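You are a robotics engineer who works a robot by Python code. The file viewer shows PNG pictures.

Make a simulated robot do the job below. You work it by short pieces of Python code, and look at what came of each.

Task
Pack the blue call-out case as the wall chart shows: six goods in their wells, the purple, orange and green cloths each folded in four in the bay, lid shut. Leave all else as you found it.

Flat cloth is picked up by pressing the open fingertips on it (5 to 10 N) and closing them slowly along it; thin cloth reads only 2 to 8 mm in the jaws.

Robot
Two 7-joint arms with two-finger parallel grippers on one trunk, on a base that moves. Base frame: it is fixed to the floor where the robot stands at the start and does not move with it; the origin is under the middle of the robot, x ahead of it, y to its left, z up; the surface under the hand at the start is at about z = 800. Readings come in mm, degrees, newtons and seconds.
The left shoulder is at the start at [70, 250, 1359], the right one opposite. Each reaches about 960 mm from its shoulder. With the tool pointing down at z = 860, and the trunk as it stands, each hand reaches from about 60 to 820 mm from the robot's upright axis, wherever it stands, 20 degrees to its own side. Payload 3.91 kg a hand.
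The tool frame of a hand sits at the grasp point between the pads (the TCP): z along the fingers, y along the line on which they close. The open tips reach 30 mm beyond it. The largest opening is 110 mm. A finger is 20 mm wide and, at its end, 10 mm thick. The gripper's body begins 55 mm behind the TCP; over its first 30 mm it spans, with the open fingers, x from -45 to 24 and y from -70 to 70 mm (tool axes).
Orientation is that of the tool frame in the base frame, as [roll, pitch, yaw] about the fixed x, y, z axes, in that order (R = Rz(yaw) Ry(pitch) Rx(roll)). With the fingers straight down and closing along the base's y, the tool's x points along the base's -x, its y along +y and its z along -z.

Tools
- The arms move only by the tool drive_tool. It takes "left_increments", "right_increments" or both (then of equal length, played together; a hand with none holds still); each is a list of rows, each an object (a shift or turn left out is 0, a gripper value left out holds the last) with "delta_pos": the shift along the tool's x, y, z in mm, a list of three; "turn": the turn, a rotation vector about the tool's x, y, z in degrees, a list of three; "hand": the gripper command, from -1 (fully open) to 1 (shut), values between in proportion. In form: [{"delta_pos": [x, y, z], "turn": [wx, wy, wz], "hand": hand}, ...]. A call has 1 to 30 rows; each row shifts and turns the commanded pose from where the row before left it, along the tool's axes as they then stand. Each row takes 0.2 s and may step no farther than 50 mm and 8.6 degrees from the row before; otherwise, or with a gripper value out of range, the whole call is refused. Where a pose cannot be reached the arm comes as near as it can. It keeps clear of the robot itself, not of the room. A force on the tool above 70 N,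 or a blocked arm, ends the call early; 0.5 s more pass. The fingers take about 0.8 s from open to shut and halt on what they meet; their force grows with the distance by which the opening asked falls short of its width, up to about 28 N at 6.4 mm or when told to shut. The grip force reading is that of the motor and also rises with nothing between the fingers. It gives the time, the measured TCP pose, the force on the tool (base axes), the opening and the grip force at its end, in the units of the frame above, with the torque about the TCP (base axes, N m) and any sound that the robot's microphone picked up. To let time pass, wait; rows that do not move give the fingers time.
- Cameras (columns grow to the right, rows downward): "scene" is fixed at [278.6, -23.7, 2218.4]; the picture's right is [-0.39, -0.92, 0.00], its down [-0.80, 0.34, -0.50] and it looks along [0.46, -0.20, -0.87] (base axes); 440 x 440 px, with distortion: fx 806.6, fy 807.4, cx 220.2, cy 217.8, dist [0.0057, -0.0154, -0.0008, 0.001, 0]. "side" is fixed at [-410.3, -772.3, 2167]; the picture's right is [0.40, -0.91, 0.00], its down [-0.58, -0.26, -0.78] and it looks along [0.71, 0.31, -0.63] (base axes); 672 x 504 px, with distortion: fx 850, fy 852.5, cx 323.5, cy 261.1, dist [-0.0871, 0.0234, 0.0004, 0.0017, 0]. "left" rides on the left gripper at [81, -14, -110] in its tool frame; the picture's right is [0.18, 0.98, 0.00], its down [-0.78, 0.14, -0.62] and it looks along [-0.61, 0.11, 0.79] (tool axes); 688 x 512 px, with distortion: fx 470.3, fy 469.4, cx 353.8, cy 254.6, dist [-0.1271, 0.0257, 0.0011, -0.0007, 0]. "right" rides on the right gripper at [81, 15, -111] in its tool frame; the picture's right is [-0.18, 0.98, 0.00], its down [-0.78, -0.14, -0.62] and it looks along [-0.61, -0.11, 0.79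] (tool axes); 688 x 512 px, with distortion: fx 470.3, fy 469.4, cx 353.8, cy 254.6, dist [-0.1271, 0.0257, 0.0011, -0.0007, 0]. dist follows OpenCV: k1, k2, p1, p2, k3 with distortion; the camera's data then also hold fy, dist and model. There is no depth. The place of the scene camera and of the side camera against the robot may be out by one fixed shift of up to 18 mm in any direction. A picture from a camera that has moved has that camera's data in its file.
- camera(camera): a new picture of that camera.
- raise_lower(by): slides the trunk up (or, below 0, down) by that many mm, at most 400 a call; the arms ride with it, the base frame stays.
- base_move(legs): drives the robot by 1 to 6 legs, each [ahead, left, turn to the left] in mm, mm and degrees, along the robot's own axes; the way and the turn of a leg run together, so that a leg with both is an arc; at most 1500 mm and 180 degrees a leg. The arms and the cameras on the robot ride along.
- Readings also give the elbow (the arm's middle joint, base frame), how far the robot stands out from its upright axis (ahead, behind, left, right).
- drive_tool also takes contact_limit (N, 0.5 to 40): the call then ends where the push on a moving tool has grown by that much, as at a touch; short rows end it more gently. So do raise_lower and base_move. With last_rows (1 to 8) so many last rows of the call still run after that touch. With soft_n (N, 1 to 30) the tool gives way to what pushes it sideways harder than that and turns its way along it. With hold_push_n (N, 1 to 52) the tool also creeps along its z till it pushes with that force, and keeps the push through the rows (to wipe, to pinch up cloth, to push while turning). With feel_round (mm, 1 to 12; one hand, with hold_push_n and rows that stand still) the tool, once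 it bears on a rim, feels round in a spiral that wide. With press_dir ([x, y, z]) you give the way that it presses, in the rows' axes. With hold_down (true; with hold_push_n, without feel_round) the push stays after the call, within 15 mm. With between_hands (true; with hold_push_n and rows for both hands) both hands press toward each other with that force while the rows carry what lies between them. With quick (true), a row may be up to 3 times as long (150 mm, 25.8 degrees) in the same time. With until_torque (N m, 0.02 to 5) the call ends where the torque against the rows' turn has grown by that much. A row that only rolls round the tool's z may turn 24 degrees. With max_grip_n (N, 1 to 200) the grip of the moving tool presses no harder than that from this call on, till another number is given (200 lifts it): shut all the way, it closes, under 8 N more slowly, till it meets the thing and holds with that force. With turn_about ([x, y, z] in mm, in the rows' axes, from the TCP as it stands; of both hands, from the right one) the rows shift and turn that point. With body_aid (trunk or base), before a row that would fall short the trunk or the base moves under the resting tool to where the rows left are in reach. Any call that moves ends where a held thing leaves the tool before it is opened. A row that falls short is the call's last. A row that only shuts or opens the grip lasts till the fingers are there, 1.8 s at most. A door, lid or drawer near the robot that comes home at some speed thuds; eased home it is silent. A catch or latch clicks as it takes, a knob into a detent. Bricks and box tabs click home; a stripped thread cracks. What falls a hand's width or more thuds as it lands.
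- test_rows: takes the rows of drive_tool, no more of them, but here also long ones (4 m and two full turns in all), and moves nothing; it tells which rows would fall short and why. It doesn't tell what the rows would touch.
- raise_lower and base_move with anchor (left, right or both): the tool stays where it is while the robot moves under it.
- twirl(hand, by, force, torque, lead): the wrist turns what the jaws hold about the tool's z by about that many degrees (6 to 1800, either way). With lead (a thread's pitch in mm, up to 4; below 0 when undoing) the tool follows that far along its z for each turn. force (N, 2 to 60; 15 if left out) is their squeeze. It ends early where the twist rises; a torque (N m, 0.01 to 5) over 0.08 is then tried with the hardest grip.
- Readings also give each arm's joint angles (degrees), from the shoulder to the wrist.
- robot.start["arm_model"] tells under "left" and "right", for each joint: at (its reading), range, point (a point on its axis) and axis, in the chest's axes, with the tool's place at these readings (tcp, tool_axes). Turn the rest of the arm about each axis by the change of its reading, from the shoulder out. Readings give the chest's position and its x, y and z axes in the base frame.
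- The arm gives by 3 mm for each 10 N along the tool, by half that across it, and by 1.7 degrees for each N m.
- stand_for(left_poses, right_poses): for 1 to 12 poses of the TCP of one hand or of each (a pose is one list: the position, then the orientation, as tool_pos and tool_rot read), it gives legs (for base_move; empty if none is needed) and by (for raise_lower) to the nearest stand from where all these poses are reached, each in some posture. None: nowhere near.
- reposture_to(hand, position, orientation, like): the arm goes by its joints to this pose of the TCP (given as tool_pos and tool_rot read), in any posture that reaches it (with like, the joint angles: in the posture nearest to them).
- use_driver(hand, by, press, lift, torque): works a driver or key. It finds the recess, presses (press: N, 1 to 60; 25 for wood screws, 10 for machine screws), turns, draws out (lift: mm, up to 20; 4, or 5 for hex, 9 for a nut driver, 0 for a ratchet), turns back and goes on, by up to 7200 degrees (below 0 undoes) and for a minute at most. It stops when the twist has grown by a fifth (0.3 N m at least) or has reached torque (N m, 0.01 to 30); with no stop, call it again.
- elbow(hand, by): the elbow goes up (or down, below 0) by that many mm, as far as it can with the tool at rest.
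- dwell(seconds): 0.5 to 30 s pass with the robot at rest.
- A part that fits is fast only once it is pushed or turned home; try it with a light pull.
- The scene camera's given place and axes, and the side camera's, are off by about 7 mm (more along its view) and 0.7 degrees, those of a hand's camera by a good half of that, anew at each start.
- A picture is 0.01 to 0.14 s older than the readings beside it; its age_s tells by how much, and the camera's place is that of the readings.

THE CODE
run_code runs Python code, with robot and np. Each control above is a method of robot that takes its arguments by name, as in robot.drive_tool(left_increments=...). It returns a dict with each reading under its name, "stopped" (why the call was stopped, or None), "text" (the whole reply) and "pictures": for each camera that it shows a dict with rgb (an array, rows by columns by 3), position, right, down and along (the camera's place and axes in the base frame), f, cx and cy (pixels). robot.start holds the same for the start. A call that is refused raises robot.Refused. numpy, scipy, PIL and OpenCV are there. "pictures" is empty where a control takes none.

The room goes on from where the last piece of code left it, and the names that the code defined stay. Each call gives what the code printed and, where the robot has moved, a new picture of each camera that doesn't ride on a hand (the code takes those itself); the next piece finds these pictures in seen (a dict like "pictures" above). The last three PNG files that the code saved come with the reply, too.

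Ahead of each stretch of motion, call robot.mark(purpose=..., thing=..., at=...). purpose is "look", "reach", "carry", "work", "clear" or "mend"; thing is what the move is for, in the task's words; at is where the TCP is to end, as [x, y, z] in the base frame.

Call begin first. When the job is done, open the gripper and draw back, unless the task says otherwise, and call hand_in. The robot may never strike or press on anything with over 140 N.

Request:
begin()

```text
The code runs in /workdir/runs/start0.
time_s: 0.0
left_tool_pos: [661.3, -68.9, 1172.2]
left_tool_rot: [-179.7, 0.2, 179.8]
left_contact_force: [0.0, 0.0, 0.0]
left_moment: [0.0, 0.0, 0.0]
left_gripper_width: 110.1
left_finger_force: 0.1
left_joint angles: [66.7, -5.7, -47.7, 66.8, 46.5, -115.4, 52.5]
left_elbow: [439.0, 196.0, 1215.0]
right_tool_pos: [359.2, -414.5, 1143.4]
right_tool_rot: [179.7, -0.4, -179.6]
right_contact_force: [0.0, 0.0, 0.0]
right_moment: [0.0, 0.0, 0.0]
right_gripper_width: 110.1
right_finger_force: 0.0
right_joint angles: [2.9, 102.8, -14.4, 135.5, -88.6, 72.9, -137.1]
right_elbow: [85.0, -640.9, 1444.0]
trunk travel left (down, up): [-794.0, 146.0]
robot x, y, heading: [1.8, 2.1, 0.0]
stands out: [720.0, 290.0, 310.0, 730.0]
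chest position: [4.6, -2.8, 1358.9]
chest axes: [[1.0, 0.0, -0.0034], [0.0, 1.0, 0.0021], [0.0034, -0.0021, 1.0]]
at 0 s; pictures: scene, side
```

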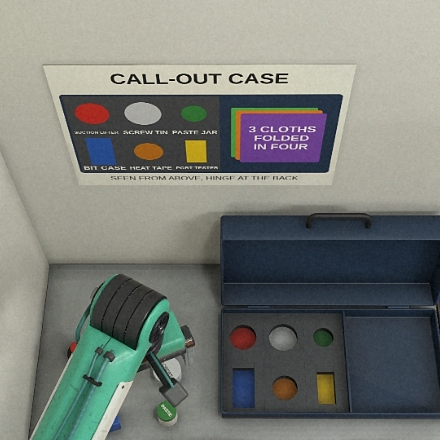

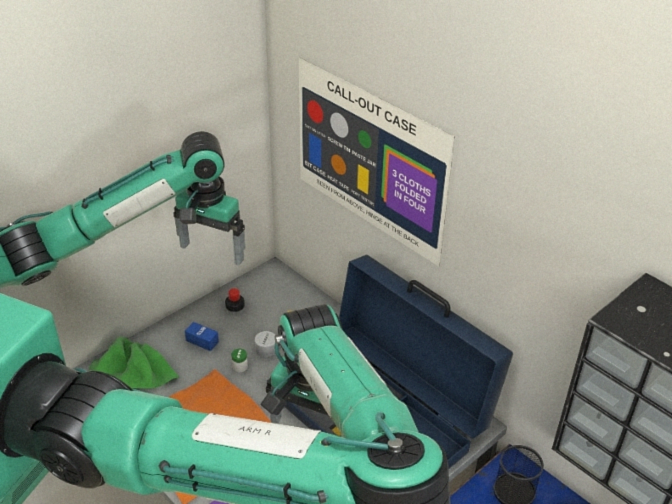

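```python
from PIL import Image
import cv2, os
print(robot.start.keys())
print(robot.start['arm_model'])
def save(p,name,scale=1):
    im=Image.fromarray(p['rgb'])
    if scale!=1: im=im.resize((int(im.width*scale),int(im.height*scale)),Image.LANCZOS)
    im.save(name)
L=robot.camera(camera='left'); R=robot.camera(camera='right')
print(L.keys()); print({k:v for k,v in L['pictures']['left'].items() if k!='rgb'})
save(L['pictures']['left'],'l.png',1.5); save(R['pictures']['right'],'r.png',1.5)
save(robot.start['pictures']['scene'],'s.png',2.5)
print({k:v for k,v in robot.start['pictures']['scene'].items() if k!='rgb'})
```

```text
dict_keys(['stopped', 'text', 'time_s', 'left_tool_pos', 'left_tool_rot', 'left_contact_force', 'left_moment', 'left_gripper_width', 'left_finger_force', 'left_joint angles', 'left_elbow', 'right_tool_pos', 'right_tool_rot', 'right_contact_force', 'right_moment', 'right_gripper_width', 'right_finger_force', 'right_joint angles', 'right_elbow', 'trunk travel left (down, up)', 'robot x, y, heading', 'stands out', 'chest position', 'chest axes', 'pictures', 'arm_model'])
{'left': {'at': [66.67, -5.68, -47.71, 66.76, 46.52, -115.44, 52.51], 'range': [[-66.0, 170.0], [-23.0, 147.0], [-147.0, 147.0], [2.0, 144.0], [-164.0, 164.0], [-115.0, 115.0], [-172.0, 172.0]], 'point': [[65.4, 177.2, 0.2], [65.4, 252.8, 0.0], [175.2, 240.8, -46.9], [435.4, 198.2, -143.3], [514.8, 117.6, -103.3], [651.2, -62.2, 8.0], [651.8, -62.7, -47.0]], 'axis': [[0.0, -1.0, 0.0021], [0.3929, 0.0019, 0.9196], [-0.9151, 0.0998, 0.3908], [-0.3519, -0.6709, -0.6528], [-0.5421, 0.7146, -0.4421], [-0.7958, -0.6055, -0.0028], [-0.0107, 0.0095, 0.9999]], 'slides': [False, False, False, False, False, False, False], 'tcp': [653.3, -64.0, -182.0], 'tool_axes': [[-0.9999, 0.0039, -0.0107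], [0.0041, 0.9999, -0.0094], [0.0107, -0.0095, -0.9999]]}, 'right': {'at': [2.92, 102.83, -14.44, 135.46, -88.65, 72.93, -137.1], 'range': [[-66.0, 170.0], [-23.0, 147.0], [-147.0, 147.0], [2.0, 144.0], [-164.0, 164.0], [-115.0, 115.0], [-172.0, 172.0]], 'point': [[65.4, -171.6, 0.9], [65.4, -247.2, 1.1], [64.0, -364.1, 27.9], [80.2, -638.1, 86.8], [176.4, -575.0, 52.5], [351.6, -410.0, -21.1], [351.6, -410.0, -76.1]], 'axis': [[0.0, -1.0, 0.0021], [-0.9985, -0.0001, -0.0542], [-0.012, -0.9746, 0.2237], [0.1977, 0.217, 0.9559], [0.6961, 0.6556, -0.2928], [-0.6854, 0.7282, 0.0011], [-0.0001, 0.0014, -1.0]], 'slides': [False, False, False, False, False, False, False], 'tcp': [351.5, -409.8, -211.1], 'tool_axes': [[-1.0, -0.0063, 0.0001], [-0.0063, 1.0, 0.0014], [-0.0001, 0.0014, -1.0]]}}
dict_keys(['stopped', 'text', 'taken', 'pictures'])
{'position': array([ 579.7,  -83.1, 1282.6]), 'right': array([-0.1733,  0.9849, -0.0062]), 'down': array([0.7731, 0.1399, 0.6186]), 'along': array([ 0.6102,  0.1024, -0.7857]), 'f': 470.3, 'cx': 353.8, 'cy': 254.6, 'fy': 469.4, 'dist': array([-0.1271,  0.0257,  0.0011, -0.0007,  0.    ]), 'model': 'radial', 'age_s': 0.039}
{'position': array([ 278.6,  -23.7, 2218.4]), 'right': array([-0.3942, -0.919 ,  0.    ]), 'down': array([-0.7964,  0.3416, -0.4991]), 'along': array([ 0.4587, -0.1967, -0.8665]), 'f': 806.6, 'cx': 220.2, 'cy': 217.8, 'fy': 807.4, 'dist': array([ 0.0057, -0.0154, -0.0008,  0.001 ,  0.    ]), 'model': 'radial', 'age_s': 0.082}
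at 0 s; pictures: l.png, r.png, s.png
```

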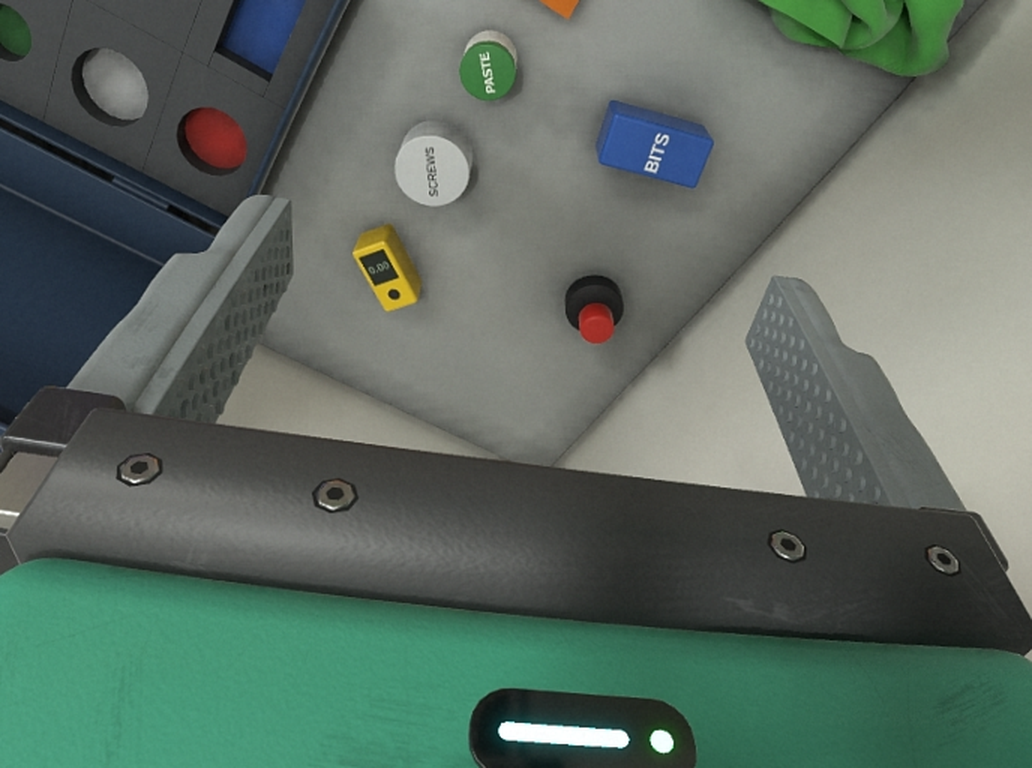

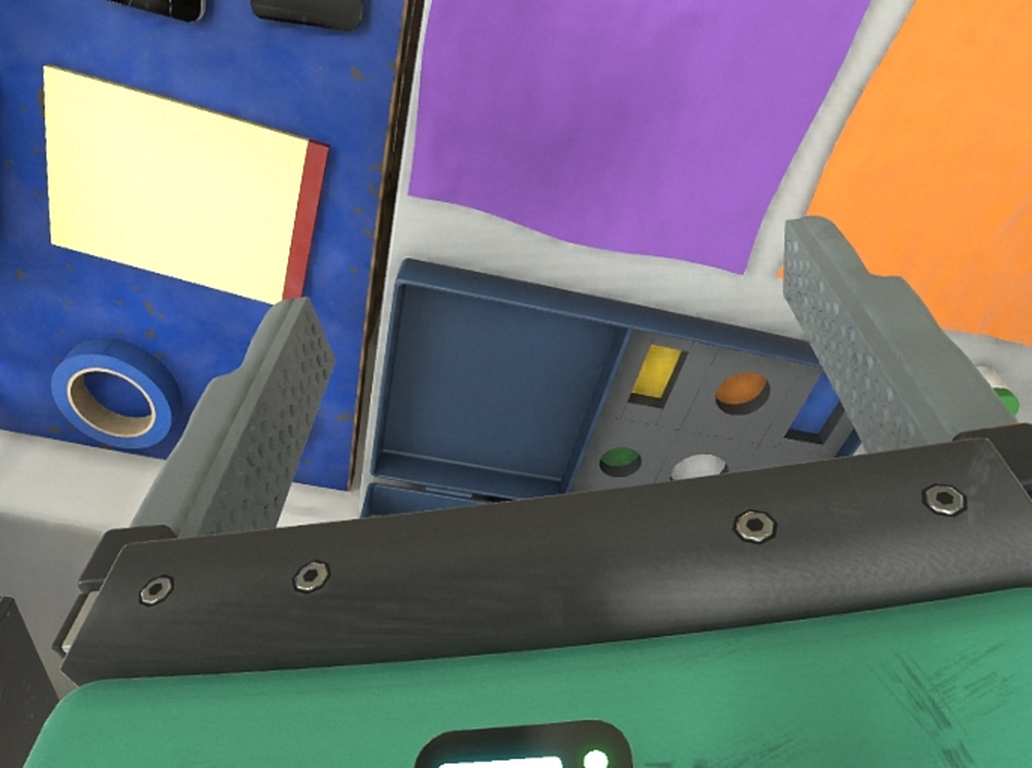

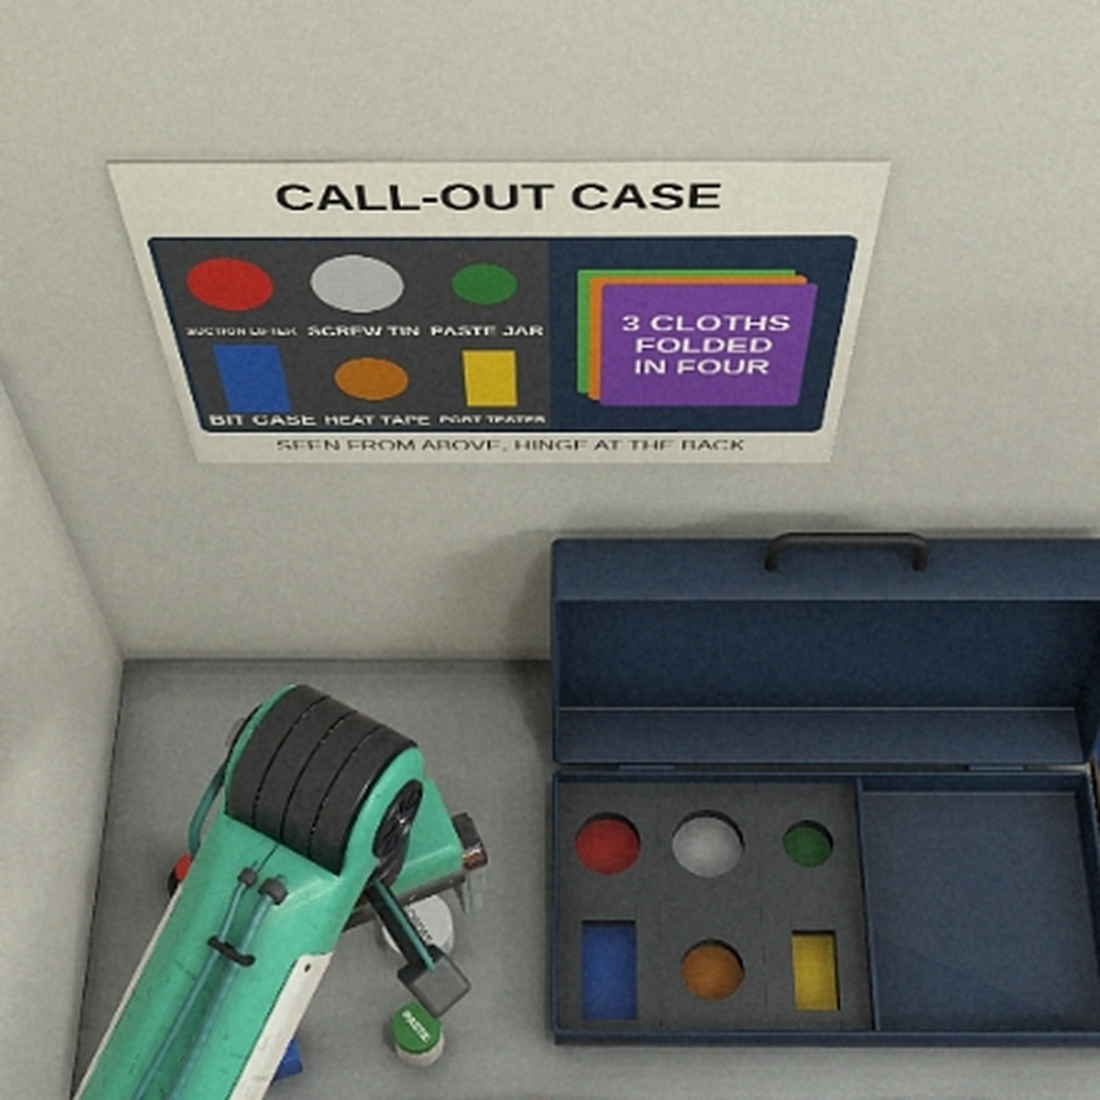

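```python
from scipy.spatial.transform import Rotation as Rot
def K(p): return np.array([[p['f'],0,p['cx']],[0,p.get('fy',p['f']),p['cy']],[0,0,1.]])
def Rc(p):
    M=np.array([p['right'],p['down'],p['along']],float)
    u,s,vt=np.linalg.svd(M); return u@vt
def proj(p,X):
    X=np.atleast_2d(np.array(X,float)); c=(X-p['position'])@Rc(p).T
    x=c[:,0]/c[:,2]; y=c[:,1]/c[:,2]; r2=x*x+y*y
    k1,k2,p1,p2,k3=p['dist']
    f=1+k1*r2+k2*r2*r2+k3*r2**3
    xd=x*f+2*p1*x*y+p2*(r2+2*x*x); yd=y*f+p1*(r2+2*y*y)+2*p2*x*y
    o=np.stack([p['f']*xd+p['cx'],p.get('fy',p['f'])*yd+p['cy']],1)
    o[(c[:,2]<=0)|(r2>2.0)]=-1e4
    return o
def ray(p,uv):
    n=cv2.undistortPointsIter(np.array(uv,float).reshape(-1,1,2),K(p),np.array(p['dist'],float),None,None,(cv2.TERM_CRITERIA_COUNT|cv2.TERM_CRITERIA_EPS,50,1e-9)).reshape(-1,2)
    d=np.c_[n,np.ones(len(n))]@Rc(p); return d/np.linalg.norm(d,axis=1)[:,None]
def onz(p,uv,z):
    d=ray(p,uv); t=(z-p['position'][2])/d[:,2]; return np.squeeze(p['position']+d*t[:,None])
def tri(obs):
    A=np.zeros((3,3)); b=np.zeros(3)
    for p,uv in obs:
        d=ray(p,uv)[0]; M=np.eye(3)-np.outer(d,d); A+=M; b+=M@p['position']
    X=np.linalg.solve(A,b)
    return X,[np.round(np.linalg.norm((np.eye(3)-np.outer(ray(p,uv)[0],ray(p,uv)[0]))@(X-p['position'])),1) for p,uv in obs]
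def top(p,z,xr,yr,s=1.0,grid=50,name=None):
    xs=np.arange(xr[1],xr[0],-1/s); ys=np.arange(yr[1],yr[0],-1/s)
    Y,X=np.meshgrid(ys,xs); P=np.stack([X.ravel(),Y.ravel(),np.full(X.size,z)],1)
    uv=proj(p,P).astype(np.float32).reshape(X.shape+(2,))
    im=cv2.remap(p['rgb'],uv[...,0],uv[...,1],cv2.INTER_CUBIC).copy()
    if grid:
        ov=im.copy()
        for x in range(int(np.ceil(xr[0]/grid)*grid),int(xr[1]),grid):
            r=int((xr[1]-x)*s); cv2.line(ov,(0,r),(im.shape[1],r),(255,255,255),1)
        for y in range(int(np.ceil(yr[0]/grid)*grid),int(yr[1]),grid):
            c=int((yr[1]-y)*s); cv2.line(ov,(c,0),(c,im.shape[0]),(255,255,255),1)
        im=cv2.addWeighted(im,.75,ov,.25,0)
        for x in range(int(np.ceil(xr[0]/grid)*grid),int(xr[1]),grid):
            r=int((xr[1]-x)*s); cv2.putText(im,str(x),(0,r),0,.4,(255,255,0),1)
        for y in range(int(np.ceil(yr[0]/grid)*grid),int(yr[1]),grid):
            c=int((yr[1]-y)*s); cv2.putText(im,str(y),(c,12),0,.4,(255,255,0),1)
    if name: Image.fromarray(im).save(name)
    return im
S0=robot.start['pictures']['scene']; D0=robot.start['pictures']['side']; L0=L['pictures']['left']; R0=R['pictures']['right']
save(D0,'d.png',2)
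a=[top(p,800,(0,1100),(-900,500),0.6,100) for p in (S0,D0,L0,R0)]
Image.fromarray(np.vstack([np.hstack(a[:2]),np.hstack(a[2:])])).save('t.png')
```

```text
at 0 s; pictures: d.png, t.png
```

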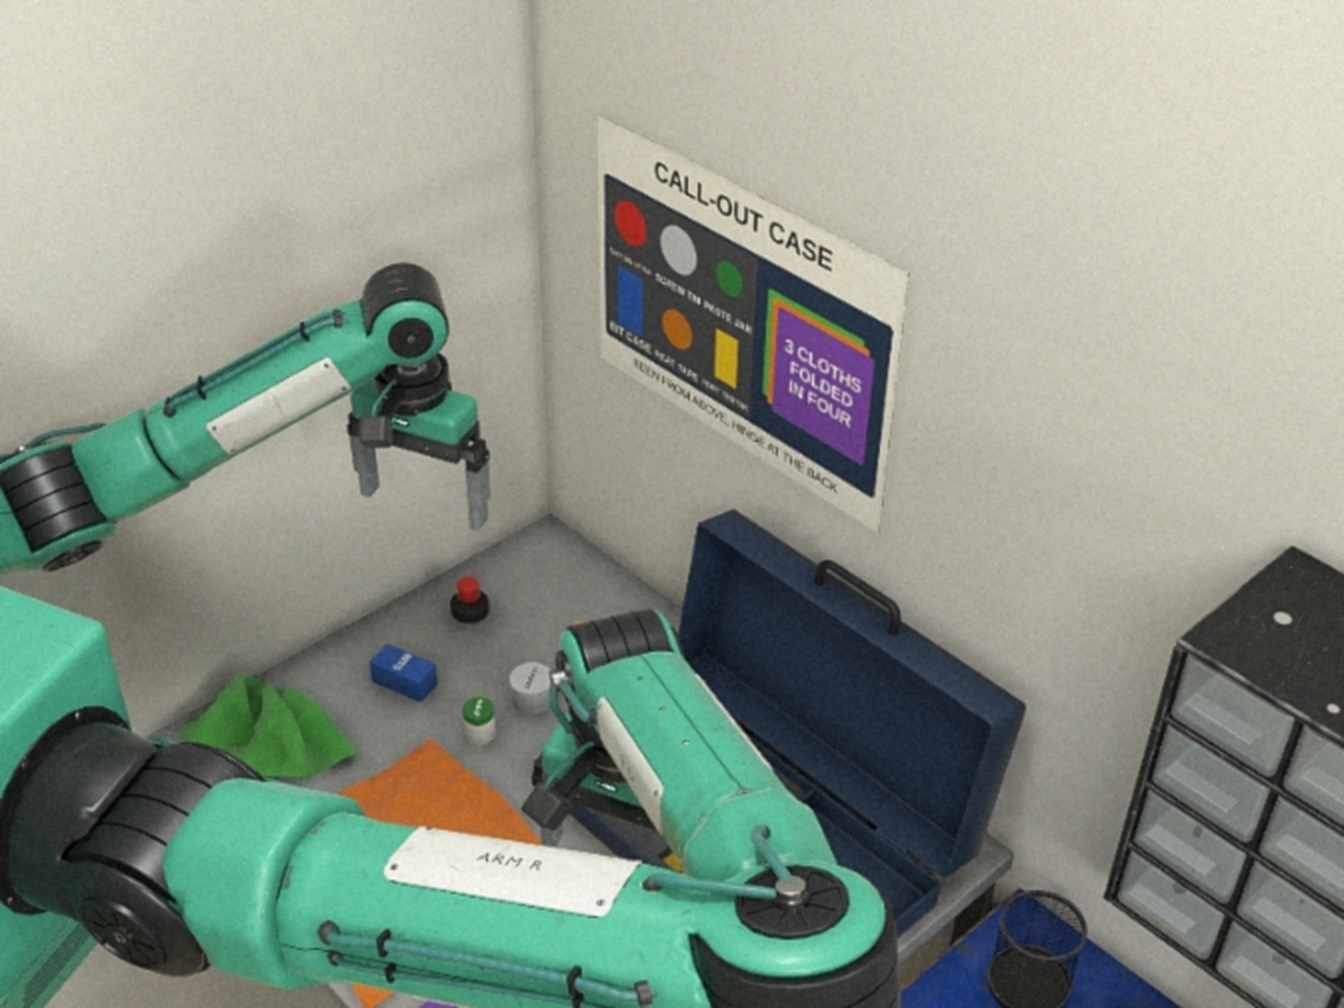

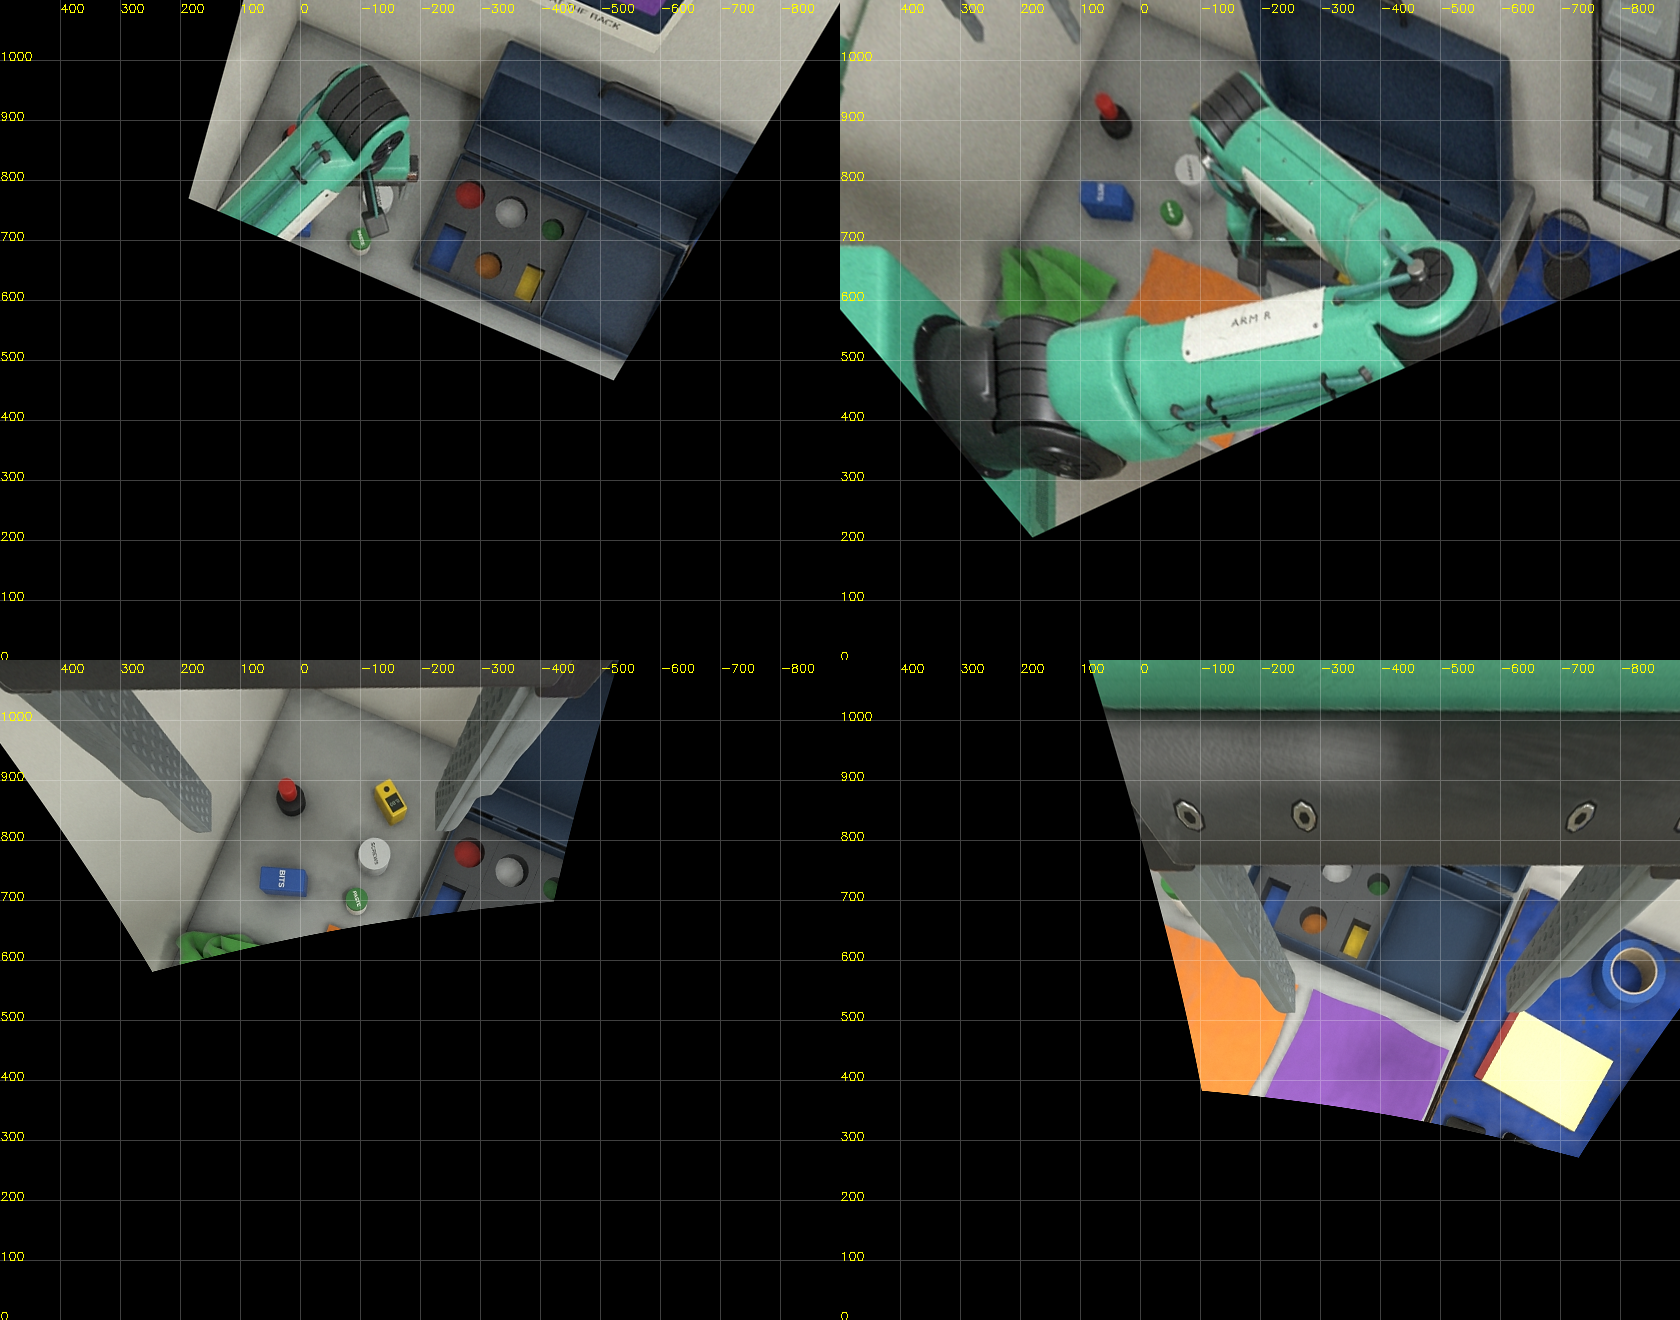

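```python
def sc(u,v,s): return ((u+.5)/s-.5,(v+.5)/s-.5)
print('corner',tri([(S0,sc(124,659,2.5)),(D0,sc(552,515,2))]),tri([(L0,sc(553,466,1.5)),(D0,sc(552,515,2))]))
print('orange',tri([(L0,sc(570,18,1.5)),(D0,sc(430,740,2))]))
print('paste top',tri([(L0,sc(488,71,1.5)),(D0,sc(479,709,2)),(S0,sc(416,1025,2.5))]))
print('red top',tri([(L0,sc(596,326,1.5)),(D0,sc(468,583,2))]))
print('screw top',tri([(L0,sc(433,171,1.5)),(D0,sc(531,678,2))]))
print('bits top',tri([(L0,sc(655,150,1.5)),(D0,sc(402,661,2))]))
print('green well',tri([(R0,sc(620,462,1.5)),(S0,sc(808,843,2.5))]))
print('orange well',tri([(R0,sc(742,393,1.5)),(S0,sc(712,969,2.5))]))
print('red well',tri([(L0,sc(212,141,1.5)),(S0,sc(607,843,2.5))]))
print('lid corner',tri([(D0,sc(735,511,2)),(S0,sc(553,541,2.5))]),tri([(D0,sc(698,524,2)),(S0,sc(556,600,2.5))]))
print('handle',tri([(D0,sc(820,580,2)),(S0,sc(771,567,2.5))]),tri([(D0,sc(894,629,2)),(S0,sc(920,567,2.5))]))
def crop(p,box,s,name):
    Image.fromarray(p['rgb']).crop(box).resize((int((box[2]-box[0])*s),int((box[3]-box[1])*s)),Image.BICUBIC).save(name)
crop(D0,(70,250,310,420),5,'d.png')
crop(S0,(210,200,440,430),5,'s.png')
```

```text
corner (array([1044.22324318,    2.02431357,  843.41385347]), [np.float64(1.5), np.float64(1.5)]) (array([1051.46627727,   12.9726341 ,  820.00164251]), [np.float64(14.0), np.float64(14.0)])
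orange (array([651.94742263, -48.87579954, 841.2760991 ]), [np.float64(1.3), np.float64(1.3)])
paste top (array([680.99891654, -94.22660464, 879.90127042]), [np.float64(2.7), np.float64(0.1), np.float64(2.6)])
red top (array([819.51704135,  -4.38347771, 911.68784312]), [np.float64(3.9), np.float64(3.9)])
screw top (array([ 750.70738846, -118.00500975,  870.88790795]), [np.float64(2.4), np.float64(2.4)])
bits top (array([704.91954831,  10.54994767, 888.51943767]), [np.float64(2.1), np.float64(2.1)])
green well (array([ 704.59107675, -404.48891969,  829.0123418 ]), [np.float64(8.7), np.float64(8.7)])
orange well (array([ 645.25175226, -300.95655742,  831.61137928]), [np.float64(7.0), np.float64(7.0)])
red well (array([ 780.12828608, -283.46404434,  794.70096257]), [np.float64(1.3), np.float64(1.3)])
lid corner (array([ 900.43518469, -292.07536548, 1050.44510286]), [np.float64(1.2), np.float64(1.2)]) (array([ 849.9715492 , -271.99629681, 1064.94109926]), [np.float64(0.3), np.float64(0.3)])
handle (array([ 820.11018264, -413.80278065, 1061.26232776]), [np.float64(1.4), np.float64(1.4)]) (array([ 780.62224895, -503.05106908, 1062.32667801]), [np.float64(0.9), np.float64(0.9)])
at 0 s; pictures: d.png, s.png
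```

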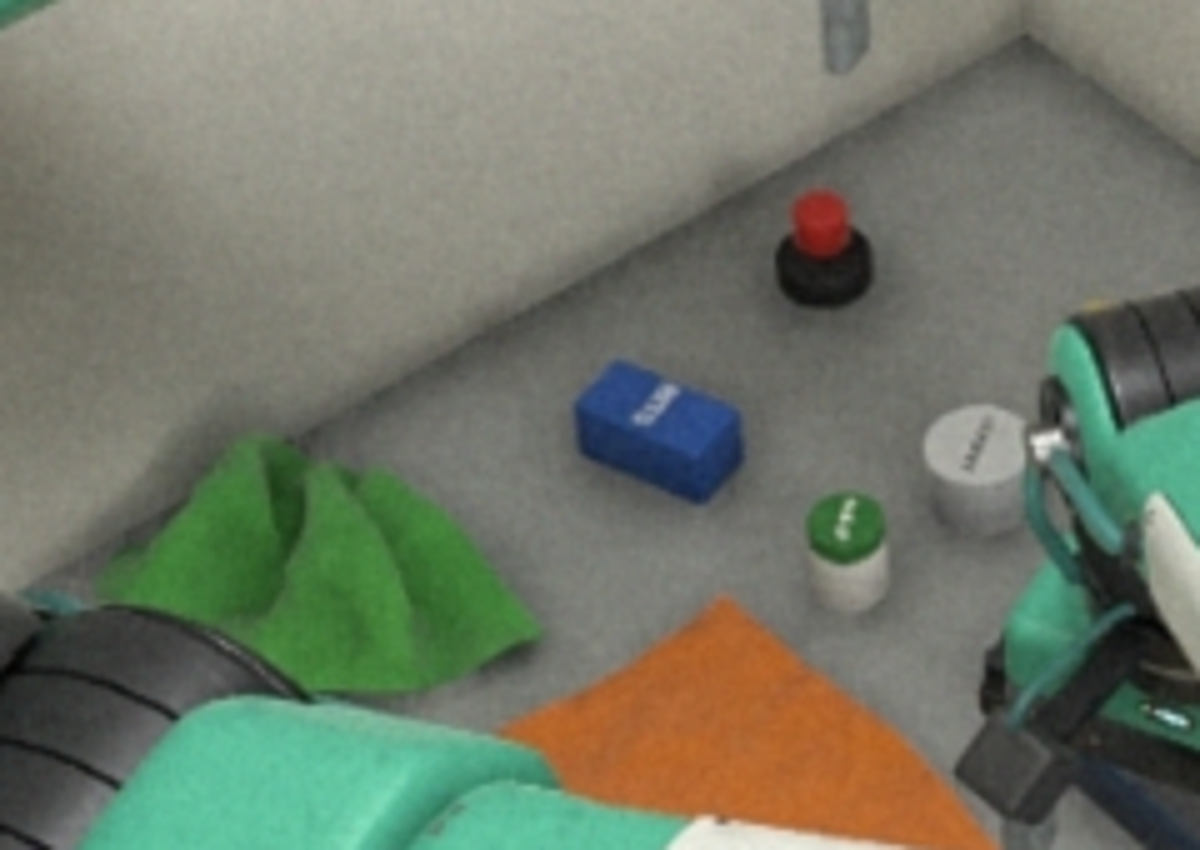

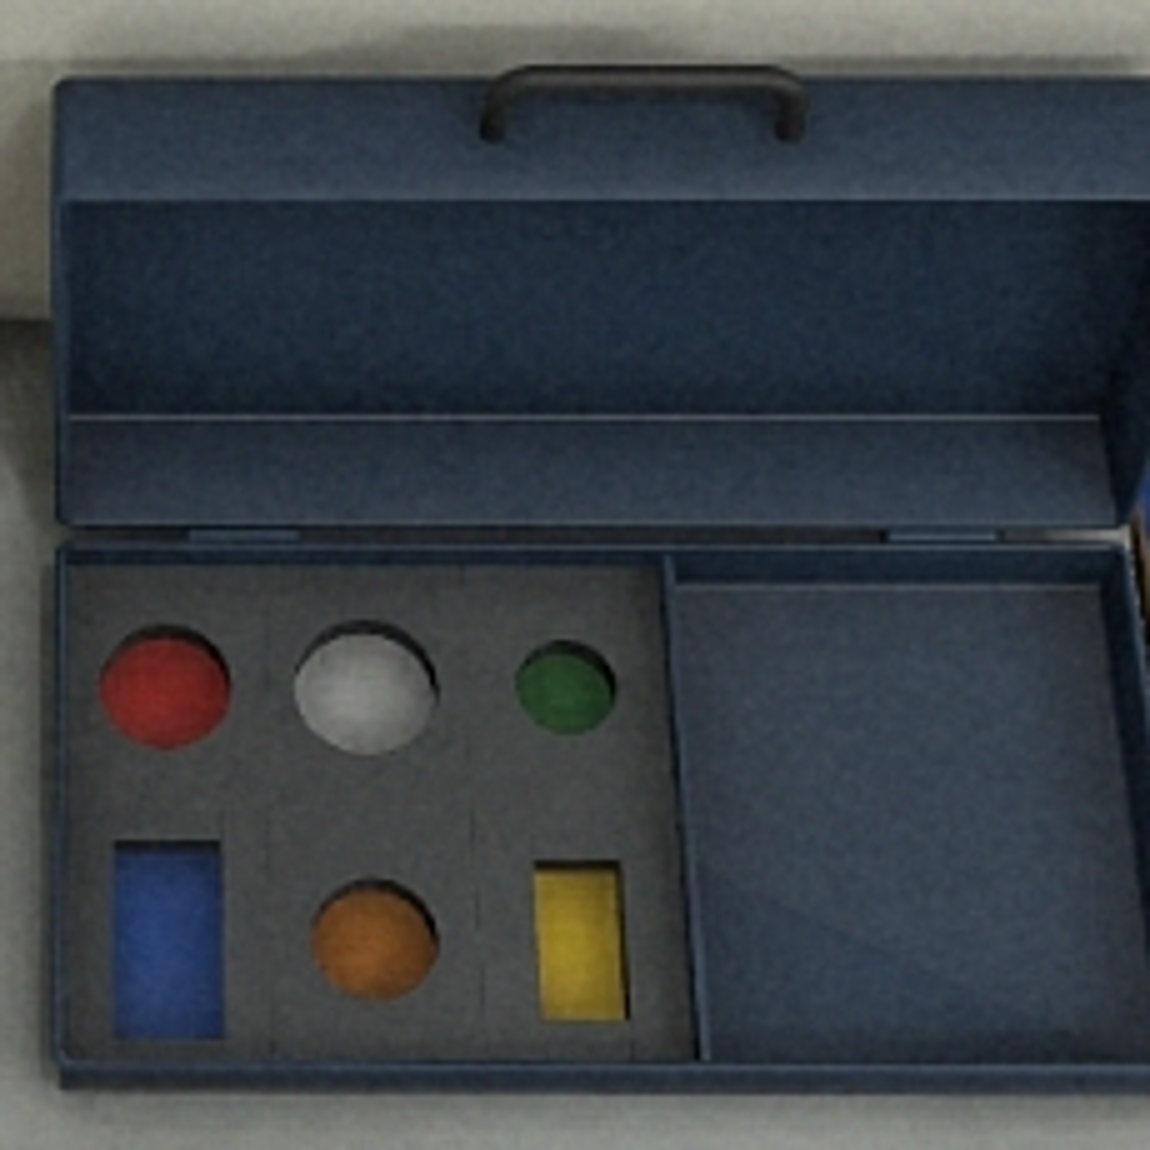

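```python
TH=np.radians(-23.2)
B=np.array([[np.cos(TH),-np.sin(TH),0],[np.sin(TH),np.cos(TH),0],[0,0,1]])  # bench->base
def W(p): return B@np.array(p,float)
def U(p): return np.array(p,float)@B
np.set_printoptions(precision=1,suppress=True,linewidth=160)
def topb(p,z,ur,vr,s=1.0,grid=50,name=None):
    q=dict(p); q['position']=U(p['position'])
    for k in('right','down','along'): q[k]=U(p[k])
    return top(q,z,ur,vr,s,grid,name)
def Rtool(yaw=0,tilt=0,roll=0):
    # bench frame: yaw about z; tilt>0: fingers point forward (+u); roll about the tool's x
    R0_=np.diag([-1.,1,-1])
    return B@Rot.from_euler('z',yaw,degrees=True).as_matrix()@Rot.from_euler('y',-tilt,degrees=True).as_matrix()@R0_@Rot.from_euler('x',roll,degrees=True).as_matrix()
def eul(Rm): return list(Rot.from_matrix(Rm).as_euler('xyz',degrees=True))
st=dict(robot.start)
def pose(h): return np.array(st[h+'_tool_pos'],float),Rot.from_euler('xyz',st[h+'_tool_rot'],degrees=True).as_matrix()
def P6(p,Rm): return [float(a) for a in list(W(p))+eul(Rm)]
print(Rtool(0,20)[:,2])
r=robot.test_rows(left_increments=[{'delta_pos':[0,0,100]}]); print(r)
r=robot.stand_for(left_poses=[P6((785,345,860),Rtool(0,20)),P6((849,200,840),Rtool(0,20)),P6((825,-105,860),Rtool(0,20)),P6((450,300,840),Rtool(0,0))],right_poses=[P6((775,-215,860),Rtool(0,0)),P6((600,100,830),Rtool(0,0)),P6((400,-270,830),Rtool(0,0))]); print(r)
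a=[topb(p,z,(300,1000),(-500,500),0.85,50) for p,z in ((S0,815),(D0,830),(L0,815),(R0,815))]
Image.fromarray(np.vstack([np.hstack(a[:2]),np.hstack(a[2:])])).save('t.png')
```

```text
[ 0.3 -0.1 -0.9]
{'stopped': None, 'text': 'every row is in reach', 'every row is in reach': '', 'pictures': {}}
{'stopped': None, 'text': 'legs: [[75.0, -150.0, 0.0], [0.0, 0.0, -15.0]]\nby: -100.0', 'legs': [[75.0, -150.0, 0.0], [0.0, 0.0, -15.0]], 'by': -100.0, 'pictures': {}}
at 0 s; pictures: scene, side, t.png
```

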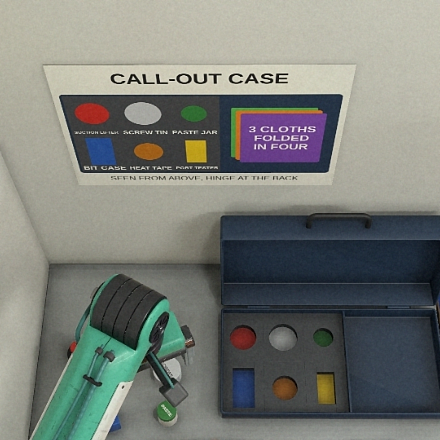

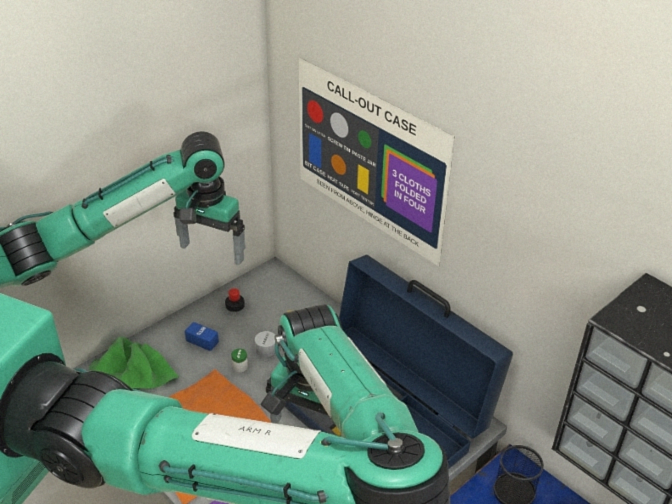

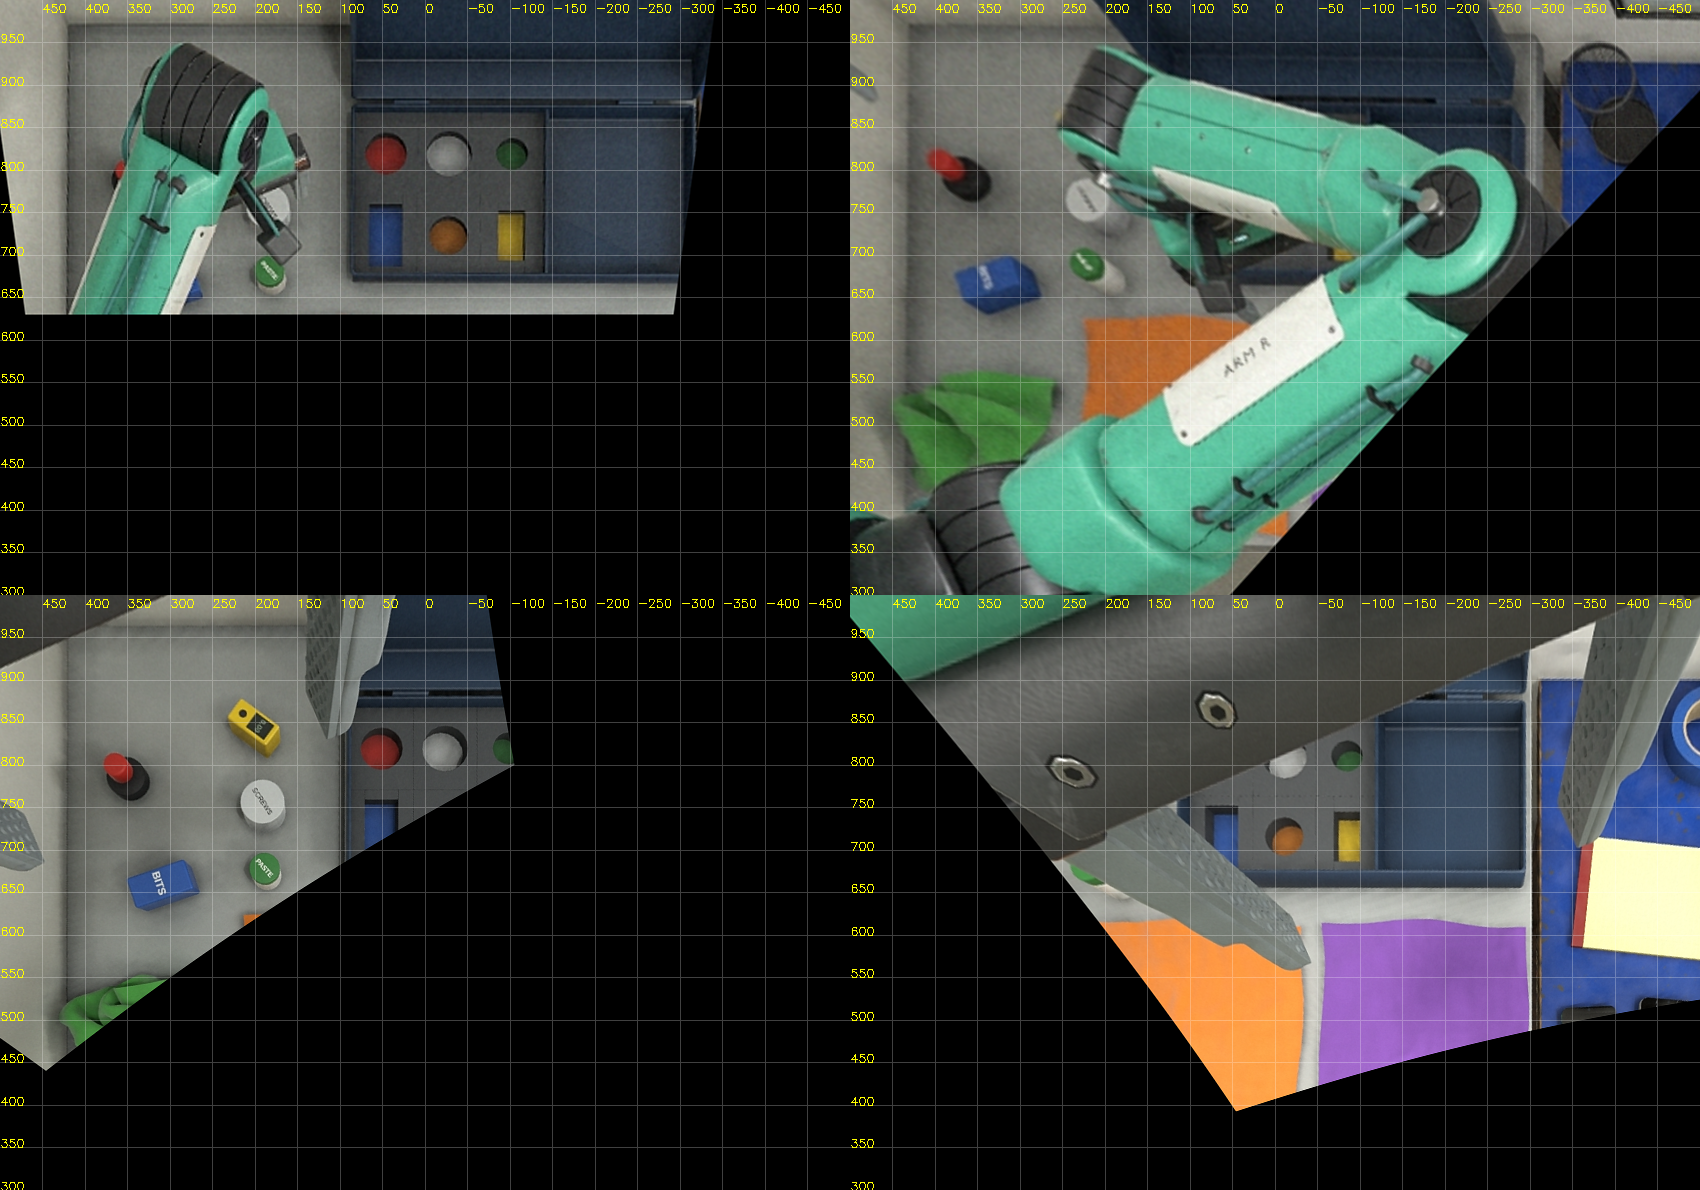

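```python
def upd(r,show=True):
    global st
    for k,v in r.items():
        if k not in('pictures',): st[k]=v
    if show: status(r)
    return r
def status(r=None):
    if r is not None and r.get('stopped'): print('STOPPED:',r['stopped'])
    for h in('left','right'):
        p,Rm=pose(h); Rb=B.T@Rm
        print(h,'tcp',U(p),'z',np.round(Rb[:,2],2).tolist(),'y',np.round(Rb[:,1],2).tolist(),'w',st[h+'_gripper_width'],'gf',st[h+'_finger_force'],'F',U(st[h+'_contact_force']),'elb',U(st[h+'_elbow']),'q',np.round(st[h+'_joint angles']).astype(int).tolist())
    print('chest',U(st['chest position']),'t',st['time_s'])
def leg_to(u,v,head):
    x,y,h=st['robot x, y, heading']; t=W((u,v,0))[:2]-np.array([x,y]); hr=np.radians(h)
    d=np.array([[np.cos(hr),np.sin(hr)],[-np.sin(hr),np.cos(hr)]])@t
    th=np.radians(head-h)
    if abs(th)>1e-3: d=np.linalg.solve(np.array([[np.sin(th),-(1-np.cos(th))],[1-np.cos(th),np.sin(th)]])/th,d)
    return [float(d[0]),float(d[1]),float(head-h)]
def cam(h):
    return robot.camera(camera=h)['pictures'][h]
def mark(purpose,thing,p): robot.mark(purpose=purpose,thing=thing,at=[float(a) for a in W(p)])
lg=leg_to(20,-130,-23.2); print(lg)
mark('reach','goods and blue call-out case',(681,-199,1172))
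r=upd(robot.base_move(legs=[lg])); print(r['text'])
L1=cam('left'); R1=cam('right'); save(L1,'l.png',1.5); save(R1,'r.png',1.5)
```

```text
[-7.943753636201667, -134.70374079020647, -23.2]
left tcp [ 679.3 -208.1 1172. ] z [0.0, -0.0, -1.0] y [0.01, 1.0, -0.0] w 110.1 gf 0.2 F [ 0.  -0.1 -0.2] elb [ 460.3   58.  1214.9] q [67, -6, -48, 67, 46, -116, 52]
right tcp [ 373.9 -551.  1143.3] z [-0.01, 0.01, -1.0] y [0.0, 1.0, 0.01] w 110.1 gf 0.1 F [ 0.1  0.3 -0.4] elb [  97.3 -775.5 1444.1] q [3, 103, -14, 136, -89, 73, -137]
chest [  23.4 -136.1 1358.9] t 2.3
time_s: 2.3
left_tool_pos: [542.4, -458.9, 1172.0]
left_tool_rot: [-179.8, 0.2, 156.0]
left_contact_force: [0.0, -0.1, -0.2]
left_moment: [0.03, 0.0, 0.0]
left_gripper_width: 110.1
left_finger_force: 0.2
left_joint angles: [66.7, -5.7, -47.7, 66.7, 46.5, -115.5, 52.5]
left_elbow: [445.9, -128.0, 1214.9]
right_tool_pos: [126.6, -653.7, 1143.3]
right_tool_rot: [179.6, -0.5, 156.6]
right_contact_force: [0.2, 0.2, -0.4]
right_moment: [-0.03, 0.02, -0.01]
right_gripper_width: 110.1
right_finger_force: 0.1
right_joint angles: [2.9, 102.8, -14.4, 135.5, -88.6, 73.0, -137.1]
right_elbow: [-216.1, -751.1, 1444.1]
trunk travel left (down, up): [-794.0, 146.0]
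robot x, y, heading: [-34.8, -128.7, -23.5]
stands out: [720.0, 290.0, 310.0, 730.0]
chest position: [-32.1, -134.3, 1358.9]
chest axes: [[0.9153, -0.4027, -0.0034], [0.4027, 0.9153, 0.002], [0.0023, -0.0032, 1.0]]
at 2 s; pictures: scene, side, l.png, r.png
```

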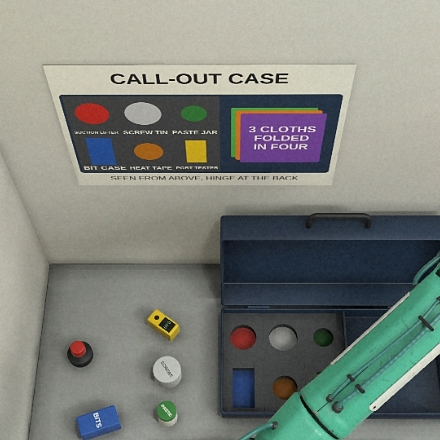

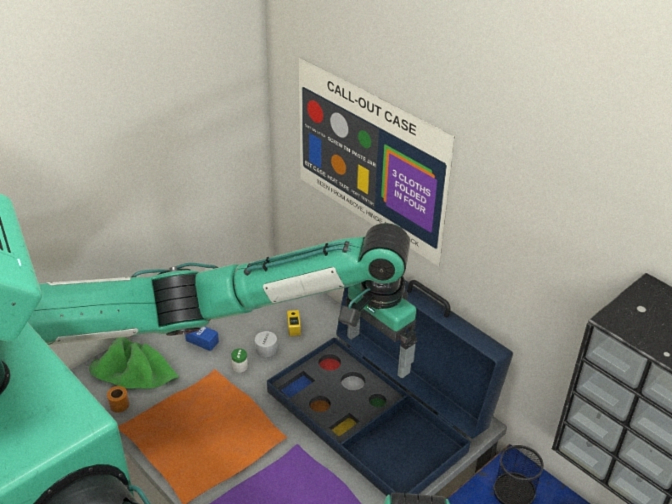

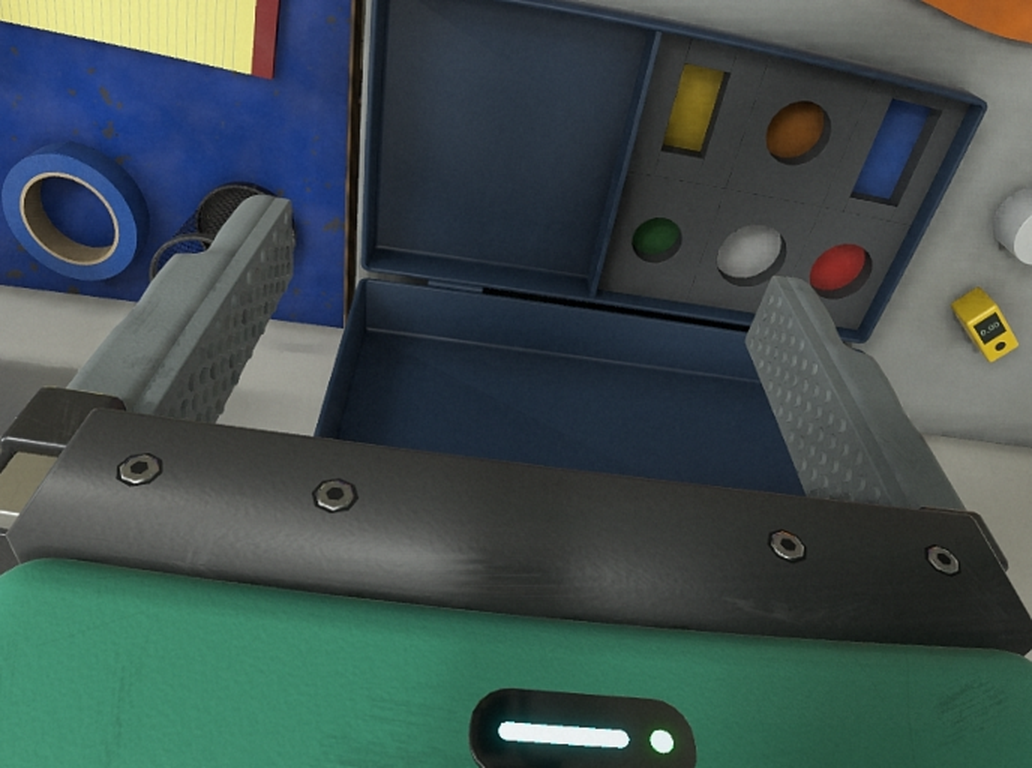

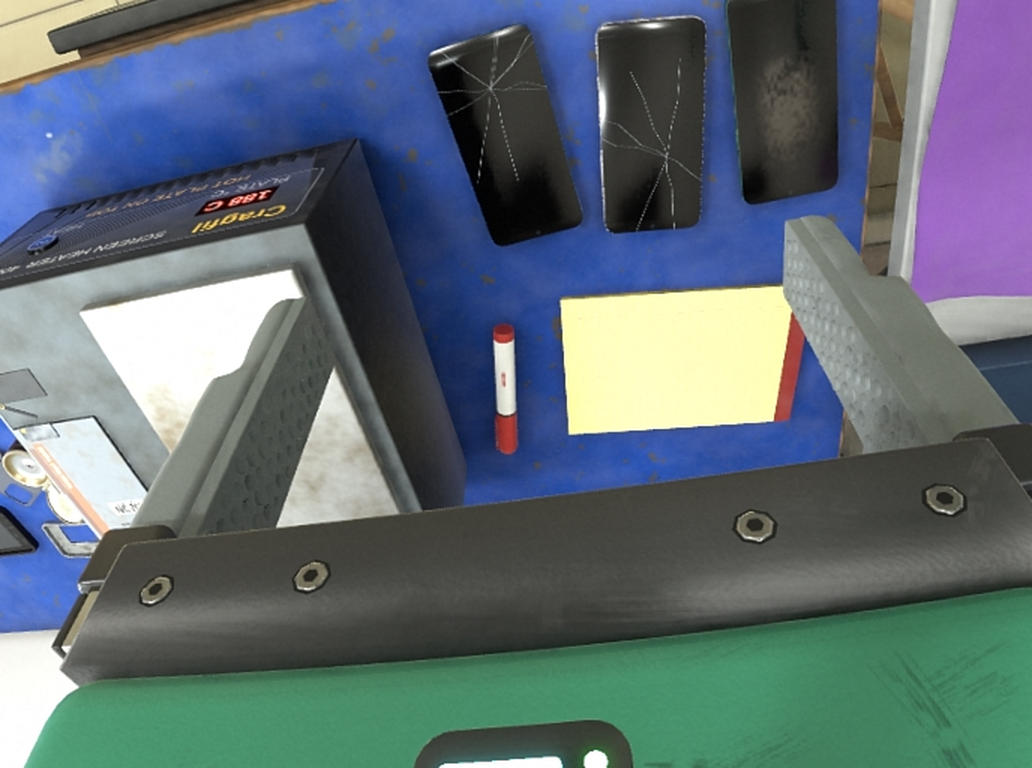

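```python
S1=seen['scene']; D1=seen['side']
def cropg(p,box,s,name=None,gain=1.0,step=20):
    im=np.array(Image.fromarray(p['rgb']).crop(box).resize((int((box[2]-box[0])*s),int((box[3]-box[1])*s)),Image.BICUBIC))
    im=np.clip(255*(im/255.)**(1/gain),0,255).astype(np.uint8)
    for x in range(int(np.ceil(box[0]/step))*step,box[2],step):
        c=int((x-box[0]+.5)*s); cv2.line(im,(c,0),(c,8),(255,255,0),1); cv2.putText(im,str(x),(c-10,20),0,.35,(255,255,0),1)
    for y in range(int(np.ceil(box[1]/step))*step,box[3],step):
        c=int((y-box[1]+.5)*s); cv2.line(im,(0,c),(8,c),(255,255,0),1); cv2.putText(im,str(y),(10,c+4),0,.35,(255,255,0),1)
    if name: Image.fromarray(im).save(name)
    return im
cropg(L1,(380,0,688,260),4,'a.png',1.6)
cropg(L0,(0,0,500,260),3,'b.png',1.6)
cropg(R0,(230,150,600,360),4,'c.png',1.4)
```

```text
at 2 s; pictures: a.png, b.png, c.png
```

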